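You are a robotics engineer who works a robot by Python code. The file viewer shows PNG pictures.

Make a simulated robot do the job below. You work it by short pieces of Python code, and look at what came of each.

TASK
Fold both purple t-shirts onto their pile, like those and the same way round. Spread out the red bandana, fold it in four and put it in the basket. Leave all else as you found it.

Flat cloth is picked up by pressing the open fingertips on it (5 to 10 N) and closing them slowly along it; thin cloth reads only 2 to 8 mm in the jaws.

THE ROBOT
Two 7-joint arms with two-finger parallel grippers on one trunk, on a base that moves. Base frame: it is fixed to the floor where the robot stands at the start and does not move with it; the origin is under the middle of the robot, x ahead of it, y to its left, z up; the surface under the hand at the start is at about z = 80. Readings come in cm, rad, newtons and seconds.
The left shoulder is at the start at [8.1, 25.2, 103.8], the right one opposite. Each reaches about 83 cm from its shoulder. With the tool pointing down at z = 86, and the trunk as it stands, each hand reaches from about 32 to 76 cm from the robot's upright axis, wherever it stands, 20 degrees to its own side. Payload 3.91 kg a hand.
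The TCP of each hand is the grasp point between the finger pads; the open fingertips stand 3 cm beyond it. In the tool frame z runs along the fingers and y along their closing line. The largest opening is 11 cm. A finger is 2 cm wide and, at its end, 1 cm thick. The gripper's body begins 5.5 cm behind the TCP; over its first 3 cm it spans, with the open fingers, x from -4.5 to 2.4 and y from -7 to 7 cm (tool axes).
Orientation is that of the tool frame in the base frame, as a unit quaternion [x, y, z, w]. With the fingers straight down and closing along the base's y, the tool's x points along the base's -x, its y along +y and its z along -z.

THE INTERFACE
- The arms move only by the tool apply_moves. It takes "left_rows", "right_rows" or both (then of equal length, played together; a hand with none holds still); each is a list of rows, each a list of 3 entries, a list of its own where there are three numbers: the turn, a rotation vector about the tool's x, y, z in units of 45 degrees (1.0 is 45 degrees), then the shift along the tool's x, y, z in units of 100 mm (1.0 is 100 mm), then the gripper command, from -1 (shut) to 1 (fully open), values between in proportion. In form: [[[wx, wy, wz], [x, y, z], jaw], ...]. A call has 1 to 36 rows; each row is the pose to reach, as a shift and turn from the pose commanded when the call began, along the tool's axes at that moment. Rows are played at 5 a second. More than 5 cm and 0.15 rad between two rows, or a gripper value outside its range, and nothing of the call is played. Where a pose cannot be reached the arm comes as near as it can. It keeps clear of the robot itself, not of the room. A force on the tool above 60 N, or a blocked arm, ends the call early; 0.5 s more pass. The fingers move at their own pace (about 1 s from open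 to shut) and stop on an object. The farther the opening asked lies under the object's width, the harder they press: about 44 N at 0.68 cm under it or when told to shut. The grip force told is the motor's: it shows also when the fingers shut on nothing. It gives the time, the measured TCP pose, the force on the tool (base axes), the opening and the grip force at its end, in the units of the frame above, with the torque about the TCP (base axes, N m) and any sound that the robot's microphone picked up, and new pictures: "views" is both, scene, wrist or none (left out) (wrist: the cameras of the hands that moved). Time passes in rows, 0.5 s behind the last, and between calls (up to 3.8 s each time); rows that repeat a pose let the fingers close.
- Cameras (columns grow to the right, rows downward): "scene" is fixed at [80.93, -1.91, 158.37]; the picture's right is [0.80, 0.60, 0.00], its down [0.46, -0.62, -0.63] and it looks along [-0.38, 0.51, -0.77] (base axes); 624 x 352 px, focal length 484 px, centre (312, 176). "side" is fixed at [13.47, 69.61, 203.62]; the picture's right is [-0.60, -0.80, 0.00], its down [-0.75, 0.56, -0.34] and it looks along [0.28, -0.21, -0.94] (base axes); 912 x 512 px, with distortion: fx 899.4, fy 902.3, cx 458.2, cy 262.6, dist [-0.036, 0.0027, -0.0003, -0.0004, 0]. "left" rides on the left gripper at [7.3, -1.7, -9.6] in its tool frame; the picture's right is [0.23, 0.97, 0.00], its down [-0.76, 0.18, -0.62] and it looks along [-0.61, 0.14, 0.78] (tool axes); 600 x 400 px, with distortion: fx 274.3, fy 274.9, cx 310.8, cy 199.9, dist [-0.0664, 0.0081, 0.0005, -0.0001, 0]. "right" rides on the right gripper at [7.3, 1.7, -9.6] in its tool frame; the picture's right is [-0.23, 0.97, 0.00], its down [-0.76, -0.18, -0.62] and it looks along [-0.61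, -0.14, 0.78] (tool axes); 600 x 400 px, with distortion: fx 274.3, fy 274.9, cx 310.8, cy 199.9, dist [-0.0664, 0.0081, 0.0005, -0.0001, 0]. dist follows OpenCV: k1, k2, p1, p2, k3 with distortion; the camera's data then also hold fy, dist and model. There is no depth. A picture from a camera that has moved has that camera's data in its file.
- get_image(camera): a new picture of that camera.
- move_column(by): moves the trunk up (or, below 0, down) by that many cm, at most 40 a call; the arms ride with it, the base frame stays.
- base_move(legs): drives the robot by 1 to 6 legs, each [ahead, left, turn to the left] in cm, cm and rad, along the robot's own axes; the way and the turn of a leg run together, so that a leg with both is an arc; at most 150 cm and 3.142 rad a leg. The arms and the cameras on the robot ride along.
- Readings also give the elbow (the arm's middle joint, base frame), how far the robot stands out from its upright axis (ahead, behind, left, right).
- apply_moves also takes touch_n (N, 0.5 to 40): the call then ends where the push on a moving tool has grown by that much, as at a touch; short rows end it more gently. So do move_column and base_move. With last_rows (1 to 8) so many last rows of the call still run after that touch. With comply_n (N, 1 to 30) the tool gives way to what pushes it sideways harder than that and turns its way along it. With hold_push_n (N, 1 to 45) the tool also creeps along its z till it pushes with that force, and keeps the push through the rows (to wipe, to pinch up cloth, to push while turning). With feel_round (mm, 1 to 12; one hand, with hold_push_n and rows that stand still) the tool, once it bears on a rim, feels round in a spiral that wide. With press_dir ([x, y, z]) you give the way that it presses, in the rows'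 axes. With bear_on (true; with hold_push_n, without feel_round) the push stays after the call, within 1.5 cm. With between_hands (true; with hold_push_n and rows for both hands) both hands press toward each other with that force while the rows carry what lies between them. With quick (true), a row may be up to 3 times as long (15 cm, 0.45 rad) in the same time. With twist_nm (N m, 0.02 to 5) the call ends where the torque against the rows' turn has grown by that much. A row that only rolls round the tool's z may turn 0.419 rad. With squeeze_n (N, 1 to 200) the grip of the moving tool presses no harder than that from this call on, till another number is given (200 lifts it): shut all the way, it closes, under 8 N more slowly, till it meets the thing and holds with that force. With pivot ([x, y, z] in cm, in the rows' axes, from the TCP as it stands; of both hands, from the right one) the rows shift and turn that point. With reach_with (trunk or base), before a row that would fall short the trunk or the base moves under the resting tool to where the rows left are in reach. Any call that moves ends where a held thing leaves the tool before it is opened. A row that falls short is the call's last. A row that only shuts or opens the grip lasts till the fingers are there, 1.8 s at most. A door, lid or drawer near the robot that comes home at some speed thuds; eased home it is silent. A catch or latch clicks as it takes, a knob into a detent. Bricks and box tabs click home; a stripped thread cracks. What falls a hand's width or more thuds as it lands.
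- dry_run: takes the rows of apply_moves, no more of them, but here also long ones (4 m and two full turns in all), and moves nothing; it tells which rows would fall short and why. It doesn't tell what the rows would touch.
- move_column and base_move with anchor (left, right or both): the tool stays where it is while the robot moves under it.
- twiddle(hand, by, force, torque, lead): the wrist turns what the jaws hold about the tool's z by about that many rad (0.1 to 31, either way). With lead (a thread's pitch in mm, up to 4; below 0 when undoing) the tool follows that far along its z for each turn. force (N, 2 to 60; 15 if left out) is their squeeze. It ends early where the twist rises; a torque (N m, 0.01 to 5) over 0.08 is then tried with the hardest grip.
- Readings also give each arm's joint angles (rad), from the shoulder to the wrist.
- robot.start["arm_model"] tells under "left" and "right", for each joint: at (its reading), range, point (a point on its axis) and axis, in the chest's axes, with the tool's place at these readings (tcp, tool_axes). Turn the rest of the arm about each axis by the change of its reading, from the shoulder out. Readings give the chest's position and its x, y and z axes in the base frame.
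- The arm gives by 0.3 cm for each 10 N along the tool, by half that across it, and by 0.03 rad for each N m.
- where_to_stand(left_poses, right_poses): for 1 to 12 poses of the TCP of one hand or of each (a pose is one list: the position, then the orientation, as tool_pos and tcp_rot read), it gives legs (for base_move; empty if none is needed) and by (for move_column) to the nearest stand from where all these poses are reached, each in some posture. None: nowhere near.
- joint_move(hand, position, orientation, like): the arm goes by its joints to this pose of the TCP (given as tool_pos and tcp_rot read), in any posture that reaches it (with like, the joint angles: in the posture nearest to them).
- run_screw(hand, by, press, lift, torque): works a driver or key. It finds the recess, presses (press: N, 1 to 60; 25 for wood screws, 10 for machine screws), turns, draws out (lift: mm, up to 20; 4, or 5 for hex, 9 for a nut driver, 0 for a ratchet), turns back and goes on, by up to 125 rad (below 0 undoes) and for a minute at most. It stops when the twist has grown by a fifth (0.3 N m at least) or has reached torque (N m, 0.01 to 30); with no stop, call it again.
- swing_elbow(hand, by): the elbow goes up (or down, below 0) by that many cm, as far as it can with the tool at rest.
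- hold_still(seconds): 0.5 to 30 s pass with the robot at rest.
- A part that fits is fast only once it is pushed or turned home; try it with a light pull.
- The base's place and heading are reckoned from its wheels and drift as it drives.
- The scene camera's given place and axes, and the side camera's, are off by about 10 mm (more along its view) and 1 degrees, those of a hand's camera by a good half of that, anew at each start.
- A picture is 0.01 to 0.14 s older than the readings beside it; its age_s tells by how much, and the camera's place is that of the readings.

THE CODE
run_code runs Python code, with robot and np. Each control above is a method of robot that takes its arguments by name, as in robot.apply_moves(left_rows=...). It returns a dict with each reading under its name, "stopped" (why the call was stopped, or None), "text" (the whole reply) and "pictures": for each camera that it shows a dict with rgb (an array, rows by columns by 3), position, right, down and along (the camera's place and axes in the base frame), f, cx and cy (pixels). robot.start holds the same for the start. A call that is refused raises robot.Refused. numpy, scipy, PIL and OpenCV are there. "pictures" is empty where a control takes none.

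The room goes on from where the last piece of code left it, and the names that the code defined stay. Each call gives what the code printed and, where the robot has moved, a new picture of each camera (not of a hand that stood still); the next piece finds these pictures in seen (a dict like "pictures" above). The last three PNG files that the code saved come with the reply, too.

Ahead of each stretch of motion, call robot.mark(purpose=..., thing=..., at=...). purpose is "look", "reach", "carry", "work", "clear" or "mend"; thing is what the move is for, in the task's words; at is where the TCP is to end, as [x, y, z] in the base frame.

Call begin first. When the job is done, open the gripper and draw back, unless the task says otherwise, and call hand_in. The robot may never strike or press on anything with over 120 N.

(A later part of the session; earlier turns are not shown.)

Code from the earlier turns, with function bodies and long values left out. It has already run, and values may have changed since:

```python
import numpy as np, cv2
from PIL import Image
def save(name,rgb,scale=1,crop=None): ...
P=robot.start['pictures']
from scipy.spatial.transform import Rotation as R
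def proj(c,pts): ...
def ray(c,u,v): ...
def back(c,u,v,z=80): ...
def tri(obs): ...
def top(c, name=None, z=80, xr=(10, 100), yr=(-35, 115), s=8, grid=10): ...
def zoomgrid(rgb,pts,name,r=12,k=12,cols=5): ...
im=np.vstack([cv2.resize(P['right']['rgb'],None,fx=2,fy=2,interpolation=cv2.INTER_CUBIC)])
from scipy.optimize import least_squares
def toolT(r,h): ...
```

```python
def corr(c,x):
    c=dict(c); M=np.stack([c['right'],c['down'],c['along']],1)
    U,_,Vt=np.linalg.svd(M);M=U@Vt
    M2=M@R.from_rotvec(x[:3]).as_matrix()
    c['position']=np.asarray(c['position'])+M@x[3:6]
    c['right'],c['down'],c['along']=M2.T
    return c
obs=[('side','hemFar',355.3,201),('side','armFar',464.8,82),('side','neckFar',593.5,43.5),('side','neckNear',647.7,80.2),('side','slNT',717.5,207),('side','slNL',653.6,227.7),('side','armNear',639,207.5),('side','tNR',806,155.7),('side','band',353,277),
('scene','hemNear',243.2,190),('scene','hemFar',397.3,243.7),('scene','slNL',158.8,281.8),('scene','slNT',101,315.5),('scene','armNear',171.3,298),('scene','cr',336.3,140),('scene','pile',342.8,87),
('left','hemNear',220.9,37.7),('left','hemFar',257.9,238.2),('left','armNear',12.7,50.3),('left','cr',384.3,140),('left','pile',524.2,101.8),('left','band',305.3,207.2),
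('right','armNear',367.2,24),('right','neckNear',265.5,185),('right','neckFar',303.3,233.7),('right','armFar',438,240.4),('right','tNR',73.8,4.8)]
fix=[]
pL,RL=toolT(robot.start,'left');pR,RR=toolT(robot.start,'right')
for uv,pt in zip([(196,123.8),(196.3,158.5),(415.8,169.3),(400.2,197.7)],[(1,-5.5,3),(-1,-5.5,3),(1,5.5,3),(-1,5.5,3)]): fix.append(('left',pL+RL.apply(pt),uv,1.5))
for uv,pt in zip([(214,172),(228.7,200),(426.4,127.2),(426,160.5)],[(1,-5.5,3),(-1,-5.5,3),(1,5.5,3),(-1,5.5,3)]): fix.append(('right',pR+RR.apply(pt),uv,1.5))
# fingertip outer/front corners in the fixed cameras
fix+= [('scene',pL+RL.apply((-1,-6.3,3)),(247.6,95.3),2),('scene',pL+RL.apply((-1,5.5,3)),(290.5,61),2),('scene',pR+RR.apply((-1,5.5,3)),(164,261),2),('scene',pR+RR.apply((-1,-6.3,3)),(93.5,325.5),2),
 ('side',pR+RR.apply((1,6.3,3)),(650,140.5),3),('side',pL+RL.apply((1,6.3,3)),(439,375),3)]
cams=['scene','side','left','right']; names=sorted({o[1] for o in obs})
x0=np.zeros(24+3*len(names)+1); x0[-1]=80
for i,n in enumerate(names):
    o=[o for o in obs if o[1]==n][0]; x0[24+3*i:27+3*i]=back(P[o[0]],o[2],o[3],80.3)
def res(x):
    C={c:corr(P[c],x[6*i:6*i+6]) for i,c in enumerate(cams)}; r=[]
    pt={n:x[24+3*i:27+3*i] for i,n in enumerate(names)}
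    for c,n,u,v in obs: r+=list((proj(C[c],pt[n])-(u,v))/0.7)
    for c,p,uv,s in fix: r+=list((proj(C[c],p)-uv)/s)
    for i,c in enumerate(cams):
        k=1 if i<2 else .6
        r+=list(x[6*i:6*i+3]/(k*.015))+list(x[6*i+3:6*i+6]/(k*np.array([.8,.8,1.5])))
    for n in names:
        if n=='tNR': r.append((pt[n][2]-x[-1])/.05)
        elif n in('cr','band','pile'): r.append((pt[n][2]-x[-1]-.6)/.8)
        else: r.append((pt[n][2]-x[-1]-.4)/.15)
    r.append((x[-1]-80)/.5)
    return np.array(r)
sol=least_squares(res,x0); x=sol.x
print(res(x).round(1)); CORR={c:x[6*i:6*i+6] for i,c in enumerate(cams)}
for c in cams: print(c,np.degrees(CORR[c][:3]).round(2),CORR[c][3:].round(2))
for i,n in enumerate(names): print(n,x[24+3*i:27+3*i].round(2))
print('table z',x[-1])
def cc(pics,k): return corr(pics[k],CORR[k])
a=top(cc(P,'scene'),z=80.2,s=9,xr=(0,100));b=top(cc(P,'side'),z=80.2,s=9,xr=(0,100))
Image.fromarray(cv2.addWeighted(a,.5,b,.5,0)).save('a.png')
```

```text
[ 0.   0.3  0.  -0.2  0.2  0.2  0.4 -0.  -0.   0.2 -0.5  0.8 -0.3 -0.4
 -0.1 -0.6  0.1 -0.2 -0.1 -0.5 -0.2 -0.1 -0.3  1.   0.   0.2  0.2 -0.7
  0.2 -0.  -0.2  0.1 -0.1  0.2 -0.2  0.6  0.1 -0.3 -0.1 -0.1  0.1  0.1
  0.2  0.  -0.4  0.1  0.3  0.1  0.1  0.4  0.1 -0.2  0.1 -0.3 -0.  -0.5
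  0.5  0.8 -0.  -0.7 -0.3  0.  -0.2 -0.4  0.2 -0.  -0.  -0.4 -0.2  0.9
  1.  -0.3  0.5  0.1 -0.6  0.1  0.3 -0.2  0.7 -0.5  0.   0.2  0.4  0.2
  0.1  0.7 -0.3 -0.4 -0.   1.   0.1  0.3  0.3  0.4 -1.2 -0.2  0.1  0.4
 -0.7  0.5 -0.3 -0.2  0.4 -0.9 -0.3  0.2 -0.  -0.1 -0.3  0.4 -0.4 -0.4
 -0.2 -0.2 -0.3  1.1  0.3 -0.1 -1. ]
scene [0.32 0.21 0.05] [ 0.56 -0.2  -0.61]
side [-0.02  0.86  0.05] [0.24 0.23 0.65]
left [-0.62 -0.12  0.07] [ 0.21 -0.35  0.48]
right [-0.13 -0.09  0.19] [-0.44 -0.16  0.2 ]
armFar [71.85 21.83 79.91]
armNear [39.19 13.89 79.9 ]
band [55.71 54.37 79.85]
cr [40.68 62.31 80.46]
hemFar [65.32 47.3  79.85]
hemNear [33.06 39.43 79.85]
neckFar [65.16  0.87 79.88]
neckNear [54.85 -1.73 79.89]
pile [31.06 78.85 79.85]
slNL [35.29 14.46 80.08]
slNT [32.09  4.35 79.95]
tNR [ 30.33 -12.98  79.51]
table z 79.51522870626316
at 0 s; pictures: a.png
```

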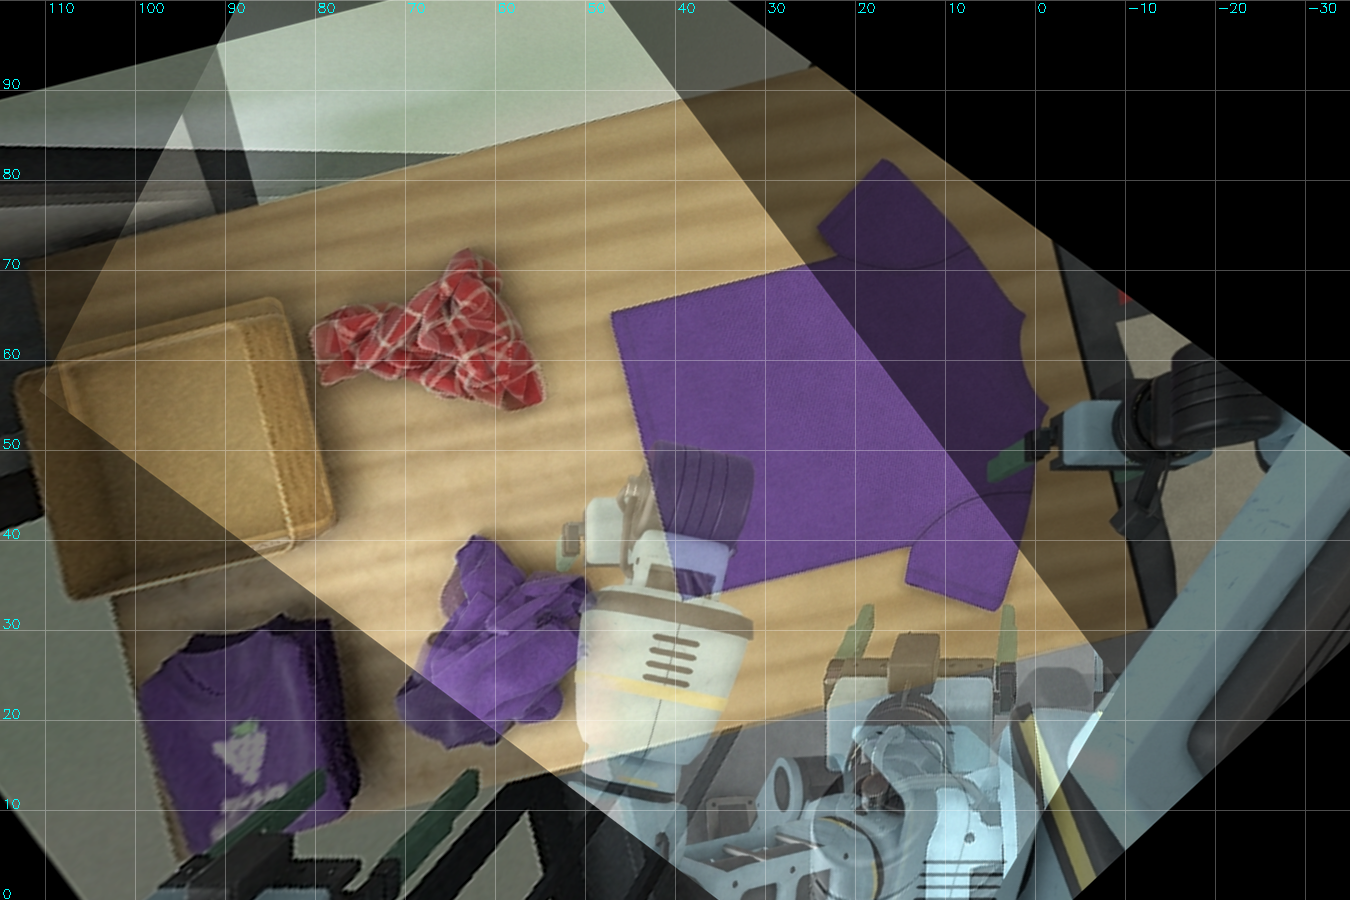

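```python
A=np.radians(13.7); RT=R.from_euler('z',A)
def T2B(p): return RT.apply(np.asarray(p,float))
def B2T(p): return RT.inv().apply(np.asarray(p,float))
def ct(pics,k):
    c=cc(pics,k)
    for n in ['position','right','down','along']: c[n]=B2T(c[n])
    return c
ZT=79.6
def tv(pics,k,name=None,z=80,ur=(20,100),vr=(-30,105),s=10,grid=10):
    return top(ct(pics,k),name,z=z,xr=ur,yr=vr,s=s,grid=grid)
tv(P,'side','a.png');tv(P,'scene','b.png')
tv(P,'scene','c.png',z=84,ur=(20,60),vr=(55,100),s=22,grid=5)
S=ct(P,'side')
for n,u,v in [('hemFar',355.3,201),('slFT',449,19.8),('slFL',441,76),('armFar',464.8,82),('shF',533,31),('neckFar',593.5,43.5),('neckNear',647.7,80.2),('shN',678,128),('slNT',717.5,207),('slNL',653.6,227.7),('armNear',639,207.5),('tNR',806,155.7)]:
    print(n,back(S,u,v,79.9).round(1))
print('hemNear',B2T([33.06,39.43,80]).round(1))
```

```text
hemFar [74.7 30.5 79.9]
slFT [84.2 -3.1 79.9]
slFL [78.5  5.8 79.9]
armFar [75.   4.2 79.9]
shF [ 72.5 -10.2  79.9]
neckFar [ 63.5 -14.6  79.9]
neckNear [ 52.9 -14.6  79.9]
shN [ 44.4 -10.7  79.9]
slNT [32.2 -3.4 79.9]
slNL [37.7  5.5 79.9]
armNear [41.3  4.2 79.9]
tNR [ 26.4 -19.5  79.9]
hemNear [41.5 30.5 80. ]
at 0 s; pictures: a.png, b.png, c.png
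```

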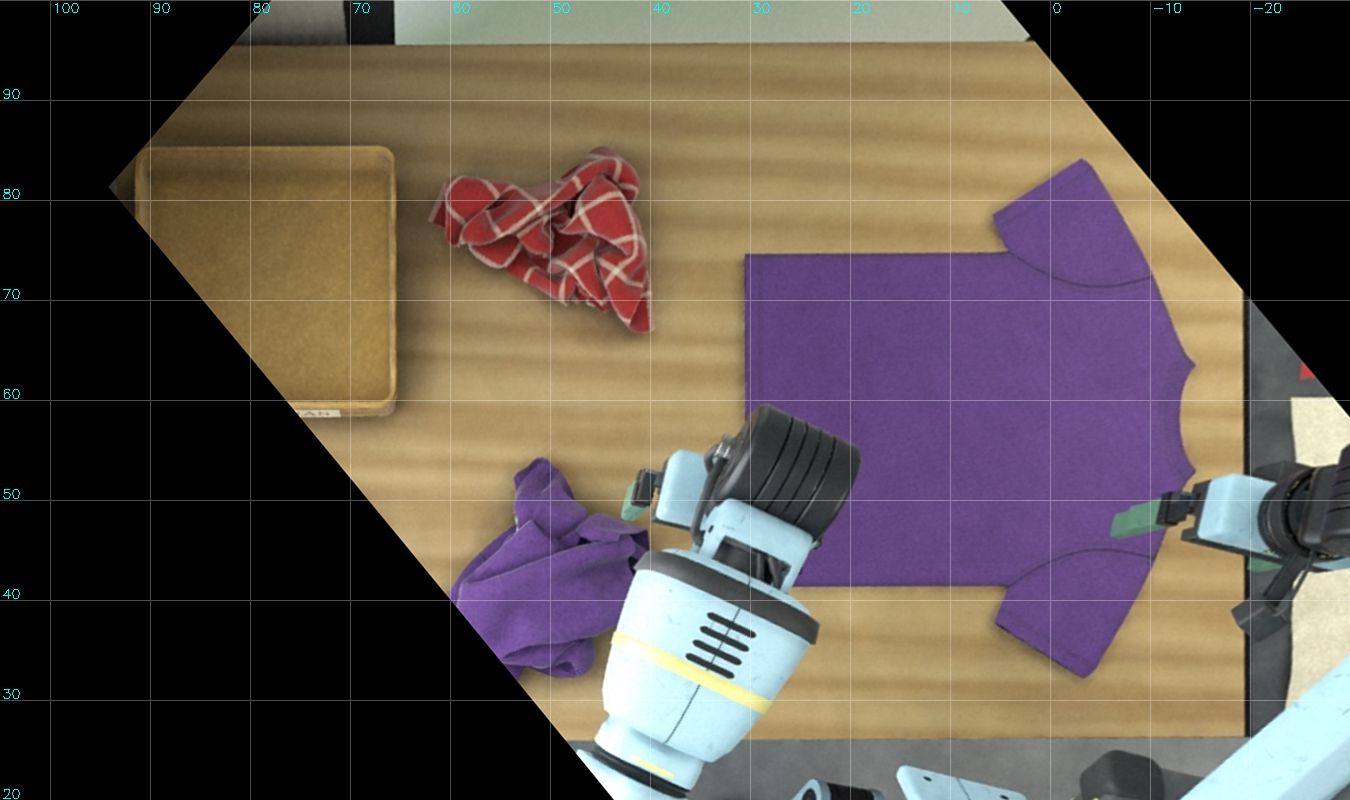

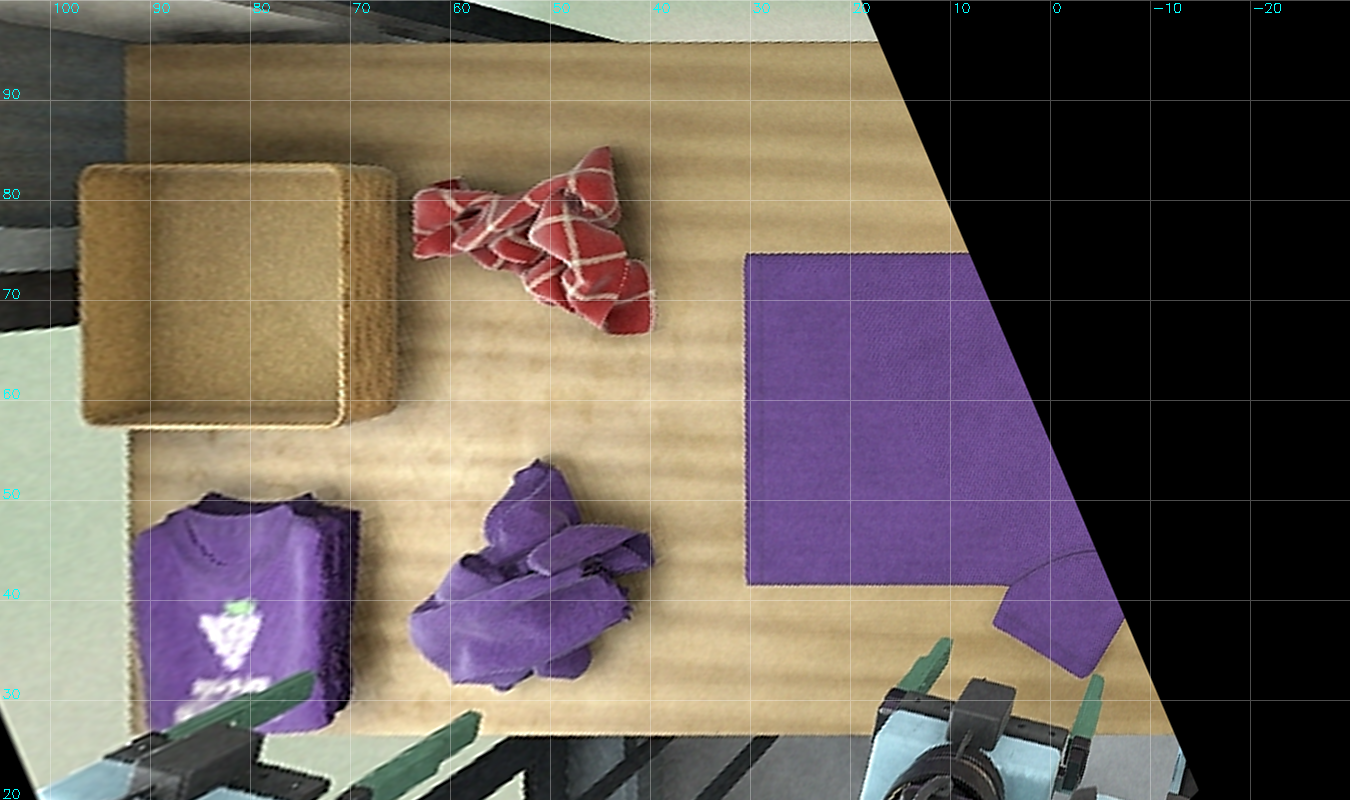

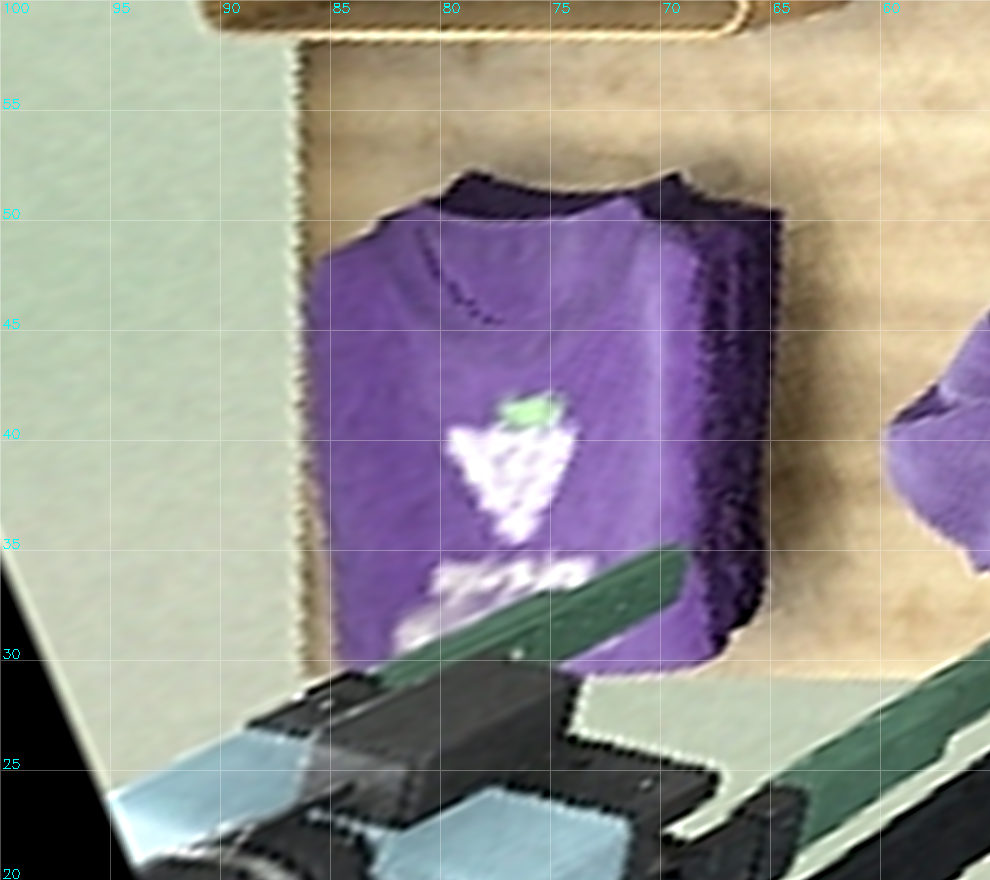

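```python
R0=R.from_quat([0,1,0,0])
def ori(yaw,lean=0,leandir=0):
    """table-frame tool orientation: yaw in deg about vertical (0: closing along v, camera toward robot);
    lean: wrist leans by that many deg toward the horizontal direction leandir (deg from +u)"""
    d=np.radians(leandir); ax=np.array([-np.sin(d),np.cos(d),0])
    return R.from_rotvec(ax*np.radians(lean))*R.from_euler('z',yaw,degrees=True)*R0
def pose(p,Rt): return list(T2B(p))+list((RT*Rt).as_quat())
farL=[pose((73.5,28.5,82.7),ori(-90)),pose((67,28.5,90),ori(-90)),pose((61,28.5,84),ori(-90,30,180))]
farR=[pose((81.5,-1.5,82.7),ori(90)),pose((67,-1.5,97),ori(90)),pose((53,-1.5,84),ori(90,30,180))]
nearL=[pose((42.7,28.5,82.7),ori(-90)),pose((49,28.5,90),ori(-90)),pose((55,28.5,84),ori(-90,25,0))]
nearR=[pose((35,-1.5,82.7),ori(90)),pose((49,-1.5,97),ori(90)),pose((63,-1.5,84),ori(90,25,0))]
for nm,(l,r) in dict(far=(farL,farR),near=(nearL,nearR),both=(farL+nearL,farR+nearR)).items():
    o=robot.where_to_stand(left_poses=l,right_poses=r); print(nm,o['text'])
```

```text
far legs: None
by: None
near legs: [[15.0, 30.0, 0.0], [0.0, 0.0, 0.262]]
by: 20.0
both legs: None
by: None
at 0 s; pictures: scene, side
```

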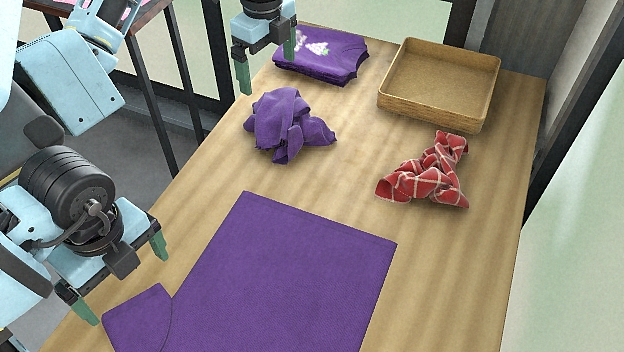

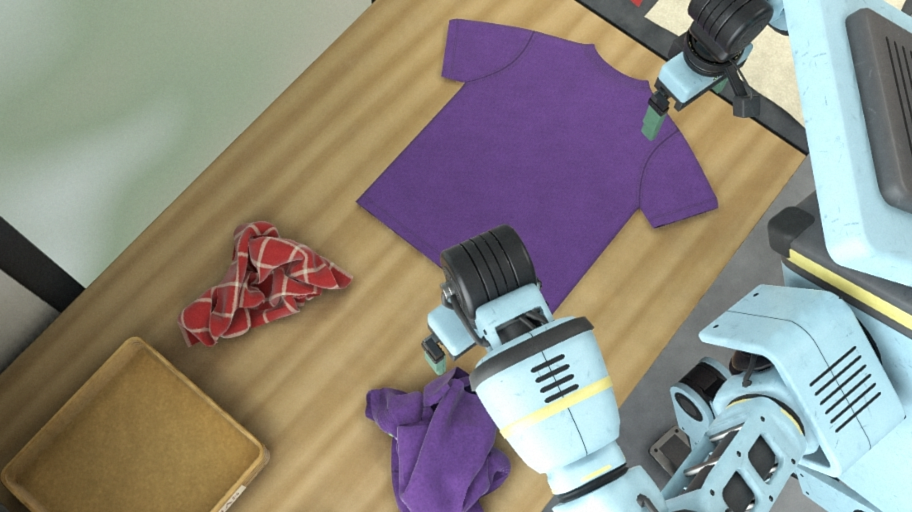

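```python
AM=robot.start['arm_model']
def rod(a,t):
    K=np.array([[0,-a[2],a[1]],[a[2],0,-a[0]],[-a[1],a[0],0]]);return np.eye(3)+np.sin(t)*K+(1-np.cos(t))*K@K
MD={h:dict(at=np.array(m['at']),rng=np.array(m['range']),pt=np.array(m['point']),ax=np.array(m['axis'])/np.linalg.norm(m['axis'],axis=1)[:,None],tcp=np.array(m['tcp']),Rt=np.array(m['tool_axes']).T) for h,m in AM.items()}
def fk(h,q,full=False):
    m=MD[h];Rr=np.eye(3);t=np.zeros(3);pts=[];axs=[]
    for i in range(7):
        pts.append(Rr@m['pt'][i]+t);axs.append(Rr@m['ax'][i])
        Ri=rod(m['ax'][i],q[i]-m['at'][i]);t=t+Rr@(m['pt'][i]-Ri@m['pt'][i]);Rr=Rr@Ri
    p=Rr@m['tcp']+t;Ro=Rr@m['Rt']
    return (p,Ro,np.array(pts),np.array(axs)) if full else (p,Ro)
def ik(h,p,Ro,q0,it=80):
    m=MD[h];q=np.array(q0,float)
    for k in range(it):
        pp,Rr,pts,axs=fk(h,q,True)
        e=np.r_[p-pp,20*R.from_matrix(Ro@Rr.T).as_rotvec()]
        if np.linalg.norm(e)<.05:break
        J=np.vstack([np.cross(axs,pp-pts).T,20*axs.T])
        for _ in range(2):
            dq=J.T@np.linalg.solve(J@J.T+4*np.eye(6),e)
            bad=((q<=m['rng'][:,0]+.031)&(dq<0))|((q>=m['rng'][:,1]-.031)&(dq>0))
            if not bad.any():break
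            J=J.copy();J[:,bad]=0
        dq*=min(1,.3/np.abs(dq).max())
        q=np.clip(q+dq,m['rng'][:,0]+.03,m['rng'][:,1]-.03)
    return q,np.linalg.norm(e)
CH0=(np.array(robot.start['chest position']),np.array(robot.start['chest axes']).T)
for h in MD:
    p,Ro,pts,_=fk(h,MD[h]['at'],True);print(h,CH0[0]+CH0[1]@p,(CH0[0]+pts@CH0[1].T).round(1).tolist())
    print(np.linalg.norm(np.diff(np.vstack([pts,p]),axis=0),axis=1).round(1))
def chestT(bu,bv,bh,ch=CH0):
    Rb=R.from_euler('z',bh,degrees=True).as_matrix();return np.array([bu,bv,0])+Rb@ch[0],Rb@ch[1]
def reach(h,poses,base,ch=CH0,q0=None):
    c,Rc=chestT(*base,ch);q=MD[h]['at'] if q0 is None else q0;out=[]
    for p,Rt in poses:
        q,e=ik(h,Rc.T@(np.array(p)-c),Rc.T@Rt.as_matrix(),q);out.append((round(e,1),q.round(2).tolist()))
    return out
fL=[((60,28.5,92),ori(-45)),((73.5,28.5,82.7),ori(-90)),((67,28.5,90),ori(-90)),((61,28.5,84),ori(-90,30,180)),((42.7,28.5,82.7),ori(-90)),((49,28.5,90),ori(-90)),((55,28.5,84),ori(-90,25,0))]
fR=[((60,-1.5,92),ori(45)),((81.5,-1.5,82.7),ori(90)),((67,-1.5,97),ori(90)),((53,-1.5,84),ori(90,30,180)),((35,-1.5,82.7),ori(90)),((49,-1.5,97),ori(90)),((63,-1.5,84),ori(90,25,0))]
for base in [(0,0,-13.7),(5,10,0),(10,12,0),(14,12,0)]:
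    print(base)
    for h,f in(('left',fL),('right',fR)):
        for o in reach(h,f,base):print('  ',h,o)
```

```text
left [ 33.2038   49.87    106.25619] [[8.1, 18.2, 103.8], [8.1, 25.2, 103.8], [5.7, 33.6, 108.6], [2.9, 53.5, 120.8], [12.9, 54.0, 123.3], [33.2, 49.9, 125.3], [33.2, 49.9, 119.8]]
[ 7.  10.  23.5 10.3 20.9  5.5 13.5]
right [ 42.715486   7.91     101.001018] [[8.1, -18.2, 103.8], [8.1, -25.2, 103.8], [17.5, -25.3, 107.1], [39.4, -22.4, 115.2], [42.4, -12.8, 117.4], [42.8, 7.9, 120.0], [42.7, 7.9, 114.5]]
[ 7.  10.  23.5 10.3 20.9  5.5 13.5]
(0, 0, -13.7)
   left (np.float64(0.0), [-0.04, 2.25, 0.43, 1.69, 2.09, -1.23, -0.17])
   left (np.float64(0.0), [-0.67, 2.48, 0.73, 0.93, 2.18, -1.24, -1.28])
   left (np.float64(0.0), [-0.34, 2.32, 0.64, 1.35, 2.09, -1.29, -1.08])
   left (np.float64(0.0), [-0.07, 2.04, 0.33, 2.06, 1.18, -0.82, -0.32])
   left (np.float64(0.0), [0.36, 1.85, 0.01, 2.38, 1.61, -1.22, -0.5])
   left (np.float64(0.0), [0.26, 1.99, 0.28, 2.14, 1.87, -1.3, -0.68])
   left (np.float64(0.0), [-0.33, 2.29, 0.47, 1.57, 2.29, -1.42, -1.07])
   right (np.float64(0.3), [2.3, -0.37, -1.57, 0.56, 1.68, -1.65, -0.09])
   right (np.float64(14.3), [2.1, -0.37, -1.57, 0.32, 1.48, -1.07, -1.1])
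   right (np.float64(5.1), [2.37, -0.37, -1.57, 0.44, 1.71, -1.54, -0.99])
   right (np.float64(0.0), [2.35, -0.05, -1.86, 1.62, 1.2, -1.21, -0.02])
   right (np.float64(0.0), [2.29, 0.01, -1.74, 1.93, 1.64, -1.37, 0.09])
   right (np.float64(0.0), [2.46, -0.08, -1.57, 1.3, 1.86, -1.63, -0.42])
   right (np.float64(7.1), [2.14, -0.37, -1.57, 0.41, 1.76, -1.68, -1.0])
(5, 10, 0)
   left (np.float64(0.0), [-0.57, 2.54, 1.2, 1.65, 1.9, -1.43, 0.17])
   left (np.float64(7.2), [-1.12, 2.54, 1.75, 1.27, 1.41, -1.47, -0.82])
   left (np.float64(3.1), [-0.99, 2.54, 1.75, 1.42, 1.53, -1.66, -0.71])
   left (np.float64(0.0), [-1.11, 2.36, 1.62, 2.02, 0.97, -1.41, -0.29])
   left (np.float64(0.0), [-1.12, 2.27, 1.65, 2.35, 1.49, -1.61, -0.1])
   left (np.float64(0.0), [-0.98, 2.34, 1.74, 2.11, 1.66, -1.71, -0.26])
   left (np.float64(0.3), [-1.03, 2.54, 1.57, 1.54, 1.89, -1.79, -0.6])
   right (np.float64(0.0), [2.27, 0.47, -1.52, 1.58, 1.67, -1.68, 0.33])
   right (np.float64(4.4), [2.12, -0.17, -1.58, 0.06, 1.57, -1.45, -1.34])
   right (np.float64(5.3), [2.36, -0.21, -1.56, 0.06, 1.62, -1.95, -1.29])
   right (np.float64(22.6), [2.11, -0.37, -1.58, 0.06, 1.37, -1.83, -1.07])
   right (np.float64(29.9), [1.9, -0.37, -2.51, 0.06, 2.53, -1.98, -1.13])
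   right (np.float64(20.6), [2.37, -0.37, -2.54, 0.06, 2.6, -1.98, -1.16])
   right (np.float64(7.9), [2.12, -0.37, -2.54, 0.06, 2.45, -1.98, -1.23])
(10, 12, 0)
   left (np.float64(0.0), [-0.45, 2.54, 1.1, 1.85, 1.96, -1.33, 0.31])
   left (np.float64(5.1), [-0.94, 2.54, 1.44, 1.41, 1.6, -1.37, -0.69])
   left (np.float64(1.0), [-0.88, 2.54, 1.57, 1.6, 1.66, -1.6, -0.57])
   left (np.float64(0.0), [-0.94, 2.37, 1.41, 2.19, 0.99, -1.39, -0.07])
   left (np.float64(0.2), [-0.97, 2.33, 1.47, 2.48, 1.51, -1.51, 0.11])
   left (np.float64(0.0), [-0.82, 2.35, 1.58, 2.27, 1.74, -1.59, -0.09])
   left (np.float64(0.0), [-0.98, 2.51, 1.5, 1.74, 1.95, -1.69, -0.45])
   right (np.float64(0.0), [2.27, 0.59, -1.5, 1.82, 1.7, -1.68, 0.45])
   right (np.float64(0.2), [2.12, -0.09, -1.56, 0.19, 1.55, -1.53, -1.29])
   right (np.float64(9.5), [2.39, -0.21, -2.54, 0.06, 2.6, -1.98, -1.32])
   right (np.float64(26.7), [2.13, -0.37, -2.54, 0.06, 2.35, -1.98, -1.09])
   right (np.float64(34.2), [1.82, -0.37, -2.54, 0.06, 2.53, -1.98, -1.13])
   right (np.float64(25.8), [2.35, -0.37, -2.54, 0.06, 2.6, -1.98, -1.16])
   right (np.float64(11.3), [2.09, -0.37, -2.54, 0.06, 2.44, -1.98, -1.23])
(14, 12, 0)
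   left (np.float64(0.0), [-0.31, 2.54, 0.97, 2.01, 2.02, -1.22, 0.36])
   left (np.float64(2.7), [-1.1, 2.54, 1.69, 1.52, 1.47, -1.57, -0.62])
   left (np.float64(0.0), [-1.0, 2.52, 1.74, 1.74, 1.59, -1.74, -0.46])
   left (np.float64(0.0), [-1.11, 2.34, 1.59, 2.33, 0.93, -1.56, -0.04])
   left (np.float64(2.9), [-1.12, 2.39, 1.61, 2.48, 1.57, -1.64, 0.16])
   left (np.float64(0.0), [-0.97, 2.34, 1.76, 2.41, 1.73, -1.7, 0.04])
   left (np.float64(0.0), [-1.12, 2.45, 1.66, 1.91, 1.89, -1.75, -0.31])
   right (np.float64(0.0), [2.27, 0.64, -1.48, 1.97, 1.72, -1.68, 0.56])
   right (np.float64(0.0), [2.12, 0.22, -1.56, 0.87, 1.54, -1.55, -0.92])
   right (np.float64(0.0), [2.32, 0.53, -1.43, 1.65, 1.73, -1.78, -0.43])
   right (np.float64(1.4), [2.17, 0.64, -1.71, 2.48, 1.01, -1.64, 0.29])
   right (np.float64(6.5), [2.12, 0.41, -1.67, 2.48, 1.68, -1.58, 0.5])
   right (np.float64(0.0), [2.39, 0.68, -1.36, 2.3, 1.94, -1.71, 0.09])
   right (np.float64(0.0), [2.09, 0.49, -1.54, 1.53, 1.89, -1.78, -0.5])
at 0 s; pictures: none, as the robot has not moved
```

```python
from scipy.spatial.transform import Slerp, RotationSpline
from scipy.interpolate import PchipInterpolator, CubicSpline
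ST={'r':robot.start}
def cur(h):
    r=ST['r'];return B2T(r[h+'_tool_pos']),RT.inv()*R.from_quat(r[h+'_tcp_rot'])
def jaw(w): return float(np.clip(w/11*2-1,-1,1))
def row(h,p,Rt,w,base=None):
    p0,R0_=cur(h) if base is None else base
    return [list(map(float,(R0_.inv()*Rt).as_rotvec()/(np.pi/4))),list(map(float,R0_.inv().apply(np.asarray(p,float)-p0)/10)),jaw(w)]
def baseT(r=None):
    x,y,h=(r or ST['r'])['robot x, y, heading'];p=B2T([x,y,0]);return p[0],p[1],np.degrees(h-A)
def shiftpose(p,Rt,base,dz=0):
    # the pose that, from the present stand, is equivalent to (p,Rt) from the stand 'base'
    b0=baseT();Ra=R.from_euler('z',b0[2],degrees=True);Rb=R.from_euler('z',base[2],degrees=True)
    Q=Ra*Rb.inv();return Q.apply(np.array(p,float)-[base[0],base[1],dz])+[b0[0],b0[1],0],Q*Rt
def dry(L=None,Rr=None,base=None):
    kw={}
    for h,f in(('left',L),('right',Rr)):
        if f: kw[h+'_rows']=[row(h,*(shiftpose(p,Rt,base) if base else (p,Rt)),4) for p,Rt in f]
    return robot.dry_run(**kw)
print(baseT())
o=dry(fL[:4],fR[:4],(14,12,0));print(o.keys());print(o['text'])
print(dry(fL[4:],fR[4:],(4,12,0))['text'])
print(dry(fL[4:],fR[4:],(7,15,0))['text'])
```

```text
(np.float64(-0.18860519964881003), np.float64(-0.09812277342917149), np.float64(-13.814591559026164))
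dict_keys(['stopped', 'text', 'left hand would fall short', 'right hand would fall short', 'pictures'])
left hand would fall short: row 2, 3 (row 2: joint 2 at its end (1 is at the shoulder); short by 3.7 cm and 0.192 rad; the last pose is in reach with the trunk moved by 5.0 cm; with reach_with the robot looks for a place from which the rows are in reach)
right hand would fall short: row 4 (row 4: joint 4 at its end (1 is at the shoulder); short by 1.3 cm and 0.035 rad; the last pose is in reach with the trunk moved by 5.0 cm; with reach_with the robot looks for a place from which the rows are in reach)
left hand would fall short: row 3 (row 3: joint 2 at its end (1 is at the shoulder); short by 1.7 cm and 0.087 rad; another posture of the arm reaches the last pose; with reach_with the robot looks for a place from which the rows are in reach)
left hand would fall short: row 3 (row 3: joint 2 at its end (1 is at the shoulder); short by 2.8 cm and 0.157 rad; another posture of the arm reaches the last pose; with reach_with the robot looks for a place from which the rows are in reach)
right hand would fall short: row 1, 2 (row 1: joint 4 at its end (1 is at the shoulder); short by 5.8 cm and 0.262 rad; another posture of the arm reaches the last pose; with reach_with the robot looks for a place from which the rows are in reach)
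at 0 s; pictures: scene, side
```

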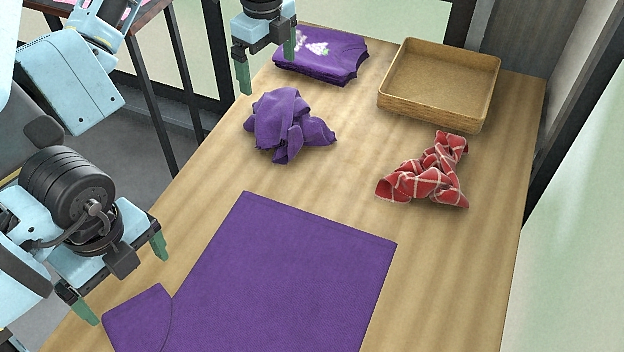

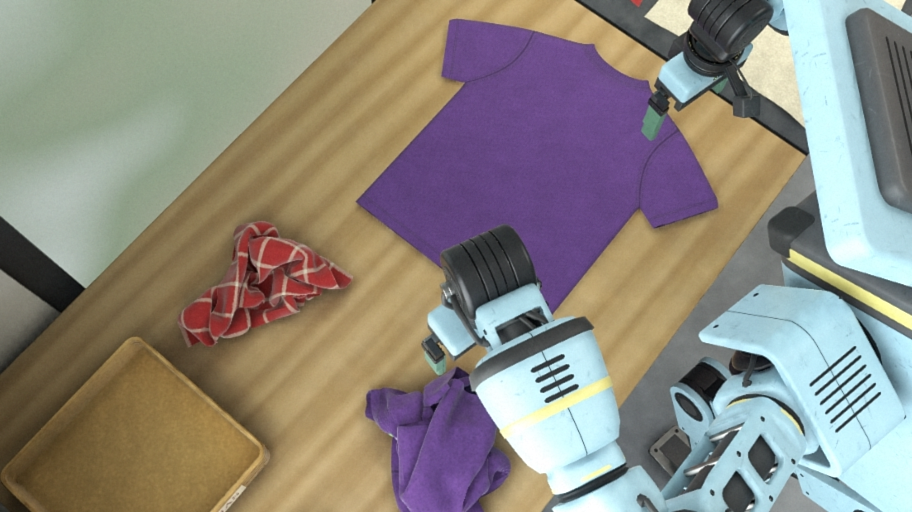

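```python
Sb=cc(P,'side');Cb=cc(P,'scene')
for z in (0,15,25,35,45):
    print(z,'side corner',back(Sb,785,215,z).round(0),back(Sb,775,245,z).round(0),'stripe',back(Sb,792,258,z).round(0),back(Sb,910,330,z).round(0),'| scene',back(Cb,45,130,z).round(0),back(Cb,20,170,z).round(0),back(Cb,0,183,z).round(0))
print('legs in scene',[B2T(back(Cb,u,v,0)).round(0) for u,v in [(175,175),(200,142)]])
save('a.png',P['side']['rgb'],3,(600,100,912,512))
save('b.png',P['scene']['rgb'],4,(0,0,300,250))
```

```text
0 side corner [ 33. -50.   0.] [ 28. -43.   0.] stripe [ 23. -44.   0.] [ -7. -54.  -0.] | scene [-113.   52.    0.] [-100.   31.    0.] [-100.   22.    0.]
15 side corner [ 31. -41.  15.] [ 27. -34.  15.] stripe [ 23. -35.  15.] [ -5. -44.  15.] | scene [-94.  47.  15.] [-83.  28.  15.] [-83.  20.  15.]
25 side corner [ 30. -35.  25.] [ 27. -29.  25.] stripe [ 22. -30.  25.] [ -4. -38.  25.] | scene [-82.  44.  25.] [-71.  26.  25.] [-72.  18.  25.]
35 side corner [ 29. -29.  35.] [ 26. -23.  35.] stripe [ 22. -24.  35.] [ -3. -32.  35.] | scene [-70.  40.  35.] [-60.  24.  35.] [-60.  17.  35.]
45 side corner [ 28. -24.  45.] [ 25. -18.  45.] stripe [ 21. -18.  45.] [ -2. -26.  45.] | scene [-58.  37.  45.] [-49.  22.  45.] [-49.  15.  45.]
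legs in scene [array([-27.,  78.,   0.]), array([-27.,  99.,   0.])]
at 0 s; pictures: a.png, b.png
```

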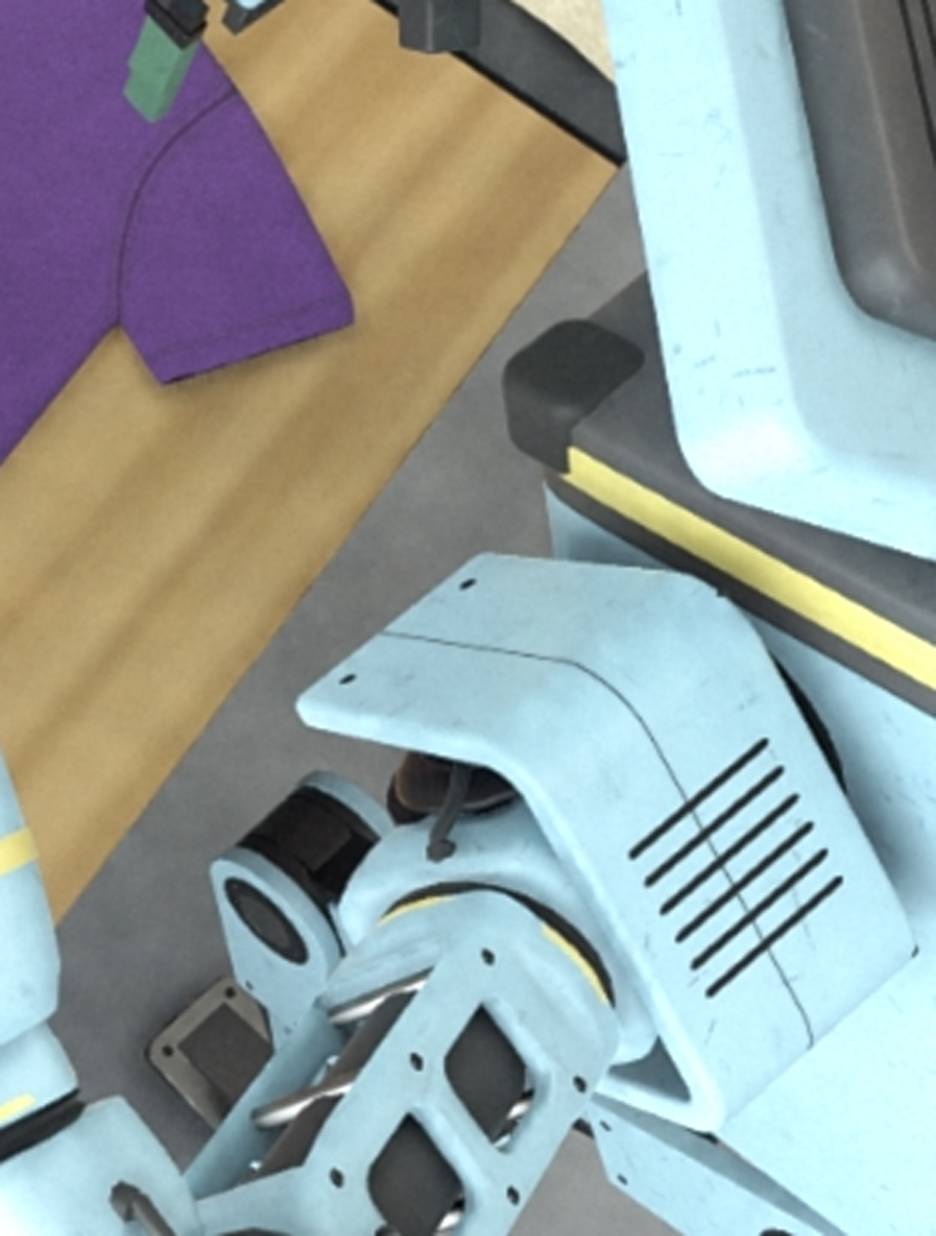

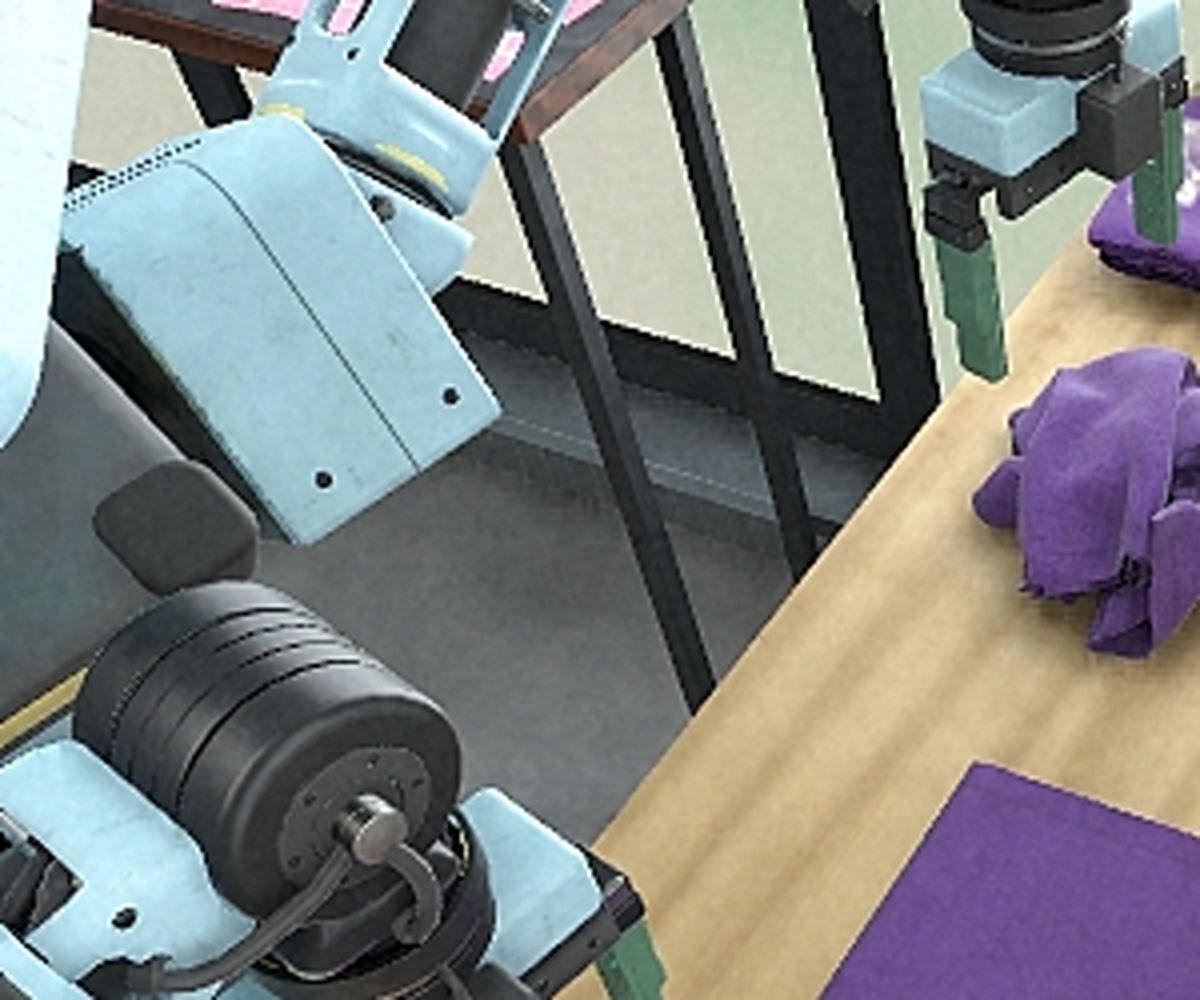

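```python
def standT(o):
    if o.get('legs') is None: return None
    x,y,h=ST['r']['robot x, y, heading']
    for a,l,t in o['legs']:
        x+=a*np.cos(h)-l*np.sin(h);y+=a*np.sin(h)+l*np.cos(h);h+=t
    p=B2T([x,y,0]);return round(p[0],1),round(p[1],1),round(np.degrees(h-A),1),o['by']
for u in (70,76,82,88,94,100,110):
    print(u,[standT(robot.where_to_stand(right_poses=[pose((u,v,82.7),ori(90))])) for v in(-1.5,30)],standT(robot.where_to_stand(left_poses=[pose((u,40,82.7),ori(0))])))
for z in (0,20,30):
    print(z,[B2T(back(Sb,u,v,z))[:2].round(0).tolist() for u,v in [(625,400),(640,460),(665,390),(720,290),(760,270),(770,200),(670,440),(700,385)]])
```

```text
70 [(np.float64(10.7), np.float64(12.7), np.float64(1.2), 0.0), (np.float64(16.0), np.float64(34.5), np.float64(1.2), 0.0)] (np.float64(10.7), np.float64(12.7), np.float64(-13.8), 0.0)
76 [(np.float64(19.8), np.float64(18.2), np.float64(1.2), 0.0), (np.float64(17.8), np.float64(41.8), np.float64(1.2), 0.0)] (np.float64(10.7), np.float64(12.7), np.float64(-13.8), 0.0)
82 [(np.float64(19.8), np.float64(18.2), np.float64(1.2), 0.0), (np.float64(8.8), np.float64(36.3), np.float64(46.2), 0.0)] (np.float64(19.8), np.float64(18.2), np.float64(-13.8), 10.0)
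88 [(np.float64(10.7), np.float64(12.7), np.float64(46.2), 10.0), (np.float64(8.8), np.float64(36.3), np.float64(46.2), 0.0)] (np.float64(12.5), np.float64(20.0), np.float64(-28.8), 0.0)
94 [None, None] None
100 [None, None] None
110 [None, None] None
0 [[24.0, 6.0], [13.0, 15.0], [18.0, -1.0], [22.0, -30.0], [17.0, -40.0], [25.0, -57.0], [11.0, 7.0], [12.0, -7.0]]
20 [[24.0, 12.0], [15.0, 20.0], [19.0, 5.0], [22.0, -20.0], [18.0, -30.0], [25.0, -45.0], [12.0, 13.0], [14.0, -0.0]]
30 [[25.0, 15.0], [16.0, 23.0], [20.0, 8.0], [23.0, -16.0], [19.0, -25.0], [26.0, -39.0], [13.0, 16.0], [15.0, 3.0]]
at 0 s; pictures: scene, side
```

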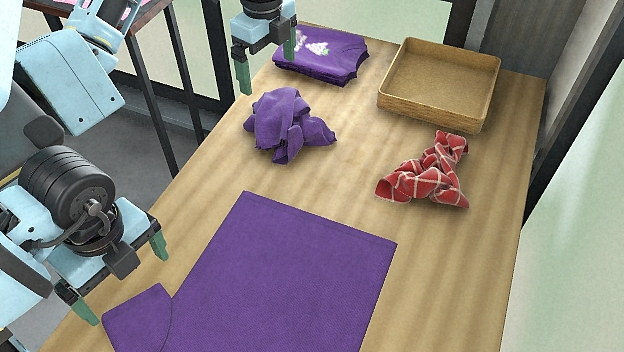

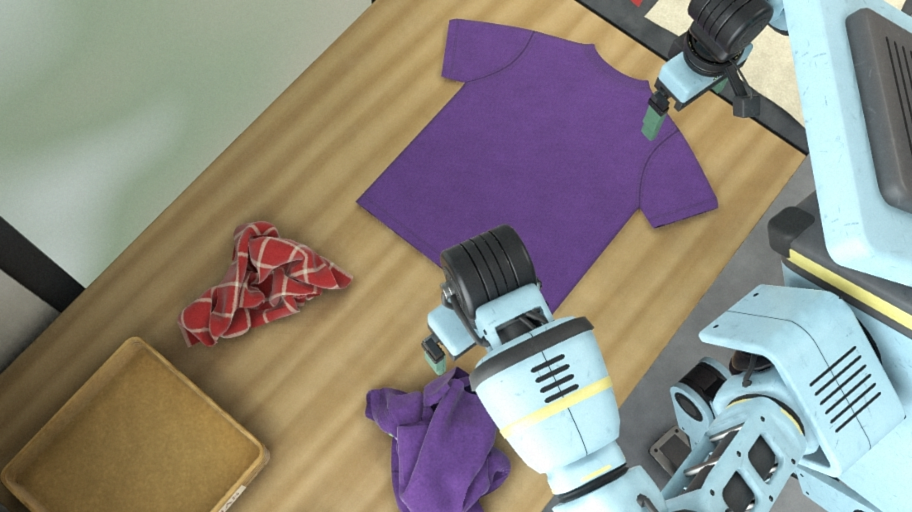

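```python
qA=np.array([2.3,0.5,-1.5,1.8,1.7,-1.6,0.2])
nL=[((43,28.5,95),ori(-90)),((43.3,28.8,82.7),ori(-90)),((48,28.8,88),ori(-90,15,0)),((54.5,28.8,83.5),ori(-90,35,0))]
nR=[((36,-1,95),ori(90)),((36,-1,82.7),ori(90)),((48,-1,94),ori(90,15,0)),((61.5,-1,83.5),ori(90,30,0))]
for base in [(3,13,0),(5,13,0),(5,16,0),(7,18,0)]:
    print(base)
    for h,f in(('left',nL),('right',nR)):
        for o in reach(h,f,base,q0=qA):print('  ',h,float(o[0]),o[1])
print(dry(None,[((46,-1,98),ori(45))]+nR,(3,13,0))['text'])
print(dry(None,[((46,-1,98),ori(45))]+nR,(5,16,0))['text'])
```

```text
(3, 13, 0)
   left 0.0 [2.34, 0.74, -1.43, 2.18, 1.84, -1.71, -0.1]
   left 0.0 [2.12, 0.76, -1.6, 2.23, 1.52, -1.54, -0.1]
   left 0.0 [2.2, 0.66, -1.54, 1.87, 1.86, -1.7, -0.35]
   left 0.0 [2.09, 0.43, -1.61, 1.26, 2.0, -1.9, -0.68]
   right 0.0 [2.37, 0.71, -1.39, 2.39, 1.92, -1.67, 0.14]
   right 0.0 [2.13, 0.72, -1.62, 2.45, 1.5, -1.54, 0.17]
   right 0.0 [2.3, 0.6, -1.49, 1.82, 1.97, -1.78, -0.3]
   right 0.0 [2.11, 0.21, -1.62, 0.83, 1.89, -1.92, -0.91]
(5, 13, 0)
   left 0.0 [2.35, 0.75, -1.42, 2.25, 1.86, -1.7, -0.04]
   left 0.0 [2.12, 0.77, -1.6, 2.3, 1.51, -1.54, -0.04]
   left 0.0 [2.2, 0.69, -1.54, 1.95, 1.87, -1.69, -0.29]
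   left 0.0 [2.09, 0.48, -1.6, 1.37, 2.01, -1.87, -0.62]
   right 0.0 [2.38, 0.7, -1.37, 2.45, 1.94, -1.65, 0.21]
   right 0.7 [2.14, 0.69, -1.64, 2.48, 1.52, -1.54, 0.22]
   right 0.0 [2.31, 0.63, -1.49, 1.9, 1.99, -1.76, -0.25]
   right 0.0 [2.11, 0.29, -1.61, 1.0, 1.92, -1.89, -0.81]
(5, 16, 0)
   left 0.0 [2.35, 0.65, -1.42, 2.21, 1.85, -1.69, 0.02]
   left 0.0 [2.13, 0.67, -1.61, 2.26, 1.52, -1.54, 0.02]
   left 0.0 [2.2, 0.61, -1.54, 1.92, 1.87, -1.67, -0.24]
   left 0.0 [2.09, 0.41, -1.6, 1.34, 2.02, -1.86, -0.58]
   right 0.1 [2.38, 0.82, -1.36, 2.48, 1.96, -1.67, 0.13]
   right 1.5 [2.13, 0.81, -1.63, 2.48, 1.54, -1.55, 0.11]
   right 0.0 [2.31, 0.71, -1.49, 1.93, 1.99, -1.78, -0.3]
   right 0.0 [2.12, 0.36, -1.62, 1.04, 1.91, -1.9, -0.84]
(7, 18, 0)
   left 0.0 [2.36, 0.58, -1.41, 2.25, 1.87, -1.67, 0.12]
   left 0.0 [2.14, 0.6, -1.63, 2.3, 1.52, -1.53, 0.13]
   left 0.0 [2.2, 0.57, -1.54, 1.97, 1.88, -1.65, -0.16]
   left 0.0 [2.08, 0.4, -1.59, 1.42, 2.04, -1.82, -0.5]
   right 1.8 [2.4, 0.87, -1.37, 2.48, 2.03, -1.69, 0.08]
   right 3.3 [2.15, 0.86, -1.66, 2.48, 1.6, -1.54, 0.05]
   right 0.0 [2.34, 0.79, -1.52, 2.02, 2.01, -1.76, -0.3]
   right 0.0 [2.13, 0.46, -1.64, 1.19, 1.93, -1.87, -0.8]
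every row is in reach
right hand would fall short: row 3 (row 3: joint 4 at its end (1 is at the shoulder); short by 10.3 cm and 0.0 rad; another posture of the arm reaches the last pose; with reach_with the robot looks for a place from which the rows are in reach)
at 0 s; pictures: scene, side
```

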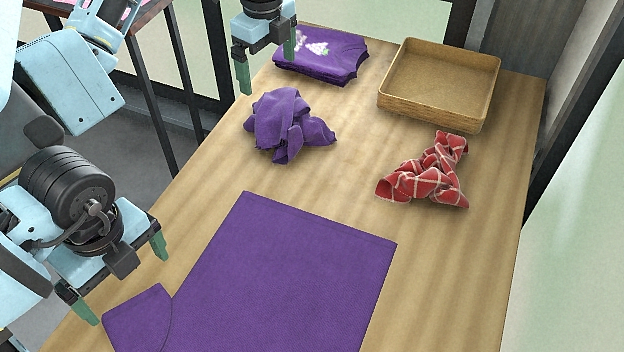

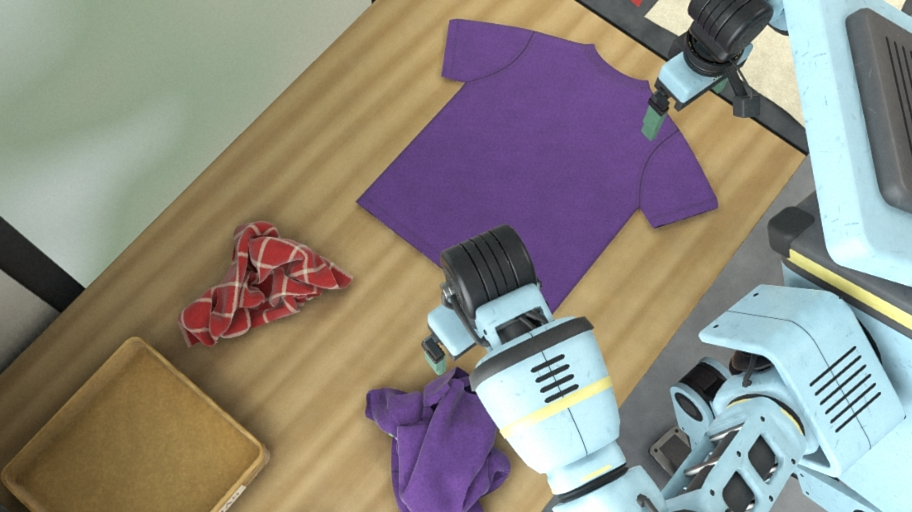

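```python
def upd(r,show=True):
    ST['r']=r
    if show:
        s=f"t={r['time_s']} stopped={r['stopped']} base={np.round(baseT(),1).tolist()}"
        for h in('left','right'):
            p,Rt=cur(h);s+=f"\n {h}: {p.round(2).tolist()} w={r[h+'_gripper_width']} gf={r[h+'_grip_force']} F={B2T(r[h+'_force']).round(1).tolist()} q={np.round(r[h+'_joint angles'],2).tolist()}"
        print(s)
        known=('time_s','left_','right_','trunk travel','robot x','stands out','chest ')
        for l in r['text'].split('\n'):
            if not l.startswith(known): print('  >',l)
    return r
def leg(u,v,hd):
    b=baseT();th=np.radians(hd-b[2]);d=R.from_euler('z',-b[2],degrees=True).apply([u-b[0],v-b[1],0])[:2]
    if abs(th)>1e-4:
        V=np.array([[np.sin(th),-(1-np.cos(th))],[1-np.cos(th),np.sin(th)]])/th;d=np.linalg.solve(V,d)
    return [float(d[0]),float(d[1]),float(th)]
def mark(purpose,thing,p): robot.mark(purpose=purpose,thing=thing,at=[float(a) for a in T2B(p)])
mark('reach','flat purple t-shirt',(43.3,28.8,82.7))
lg=leg(2.5,13,0);print(lg)
r=upd(robot.base_move(legs=[lg]));print(r['stands out'],r['chest position'])
```

```text
[1.0965227004214997, 13.358732204568208, 0.24111010752322315]
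t=2.2 stopped=None base=[2.9, 13.3, -0.1]
 left: [35.78, 63.4, 106.25] w=10.99 gf=0.2 F=[0.1, 0.1, 0.1] q=[1.05, 2.14, -0.2, 1.94, 2.16, -1.66, 0.2]
 right: [45.43, 21.48, 101.0] w=10.99 gf=0.0 F=[-0.2, -0.0, -0.3] q=[2.5, 0.0, -1.46, 1.52, 1.91, -1.7, 1.56]
[48.0, 32.0, 61.0, 31.0] [5.72, 15.26, 104.88]
at 2 s; pictures: scene, right, left, side
```

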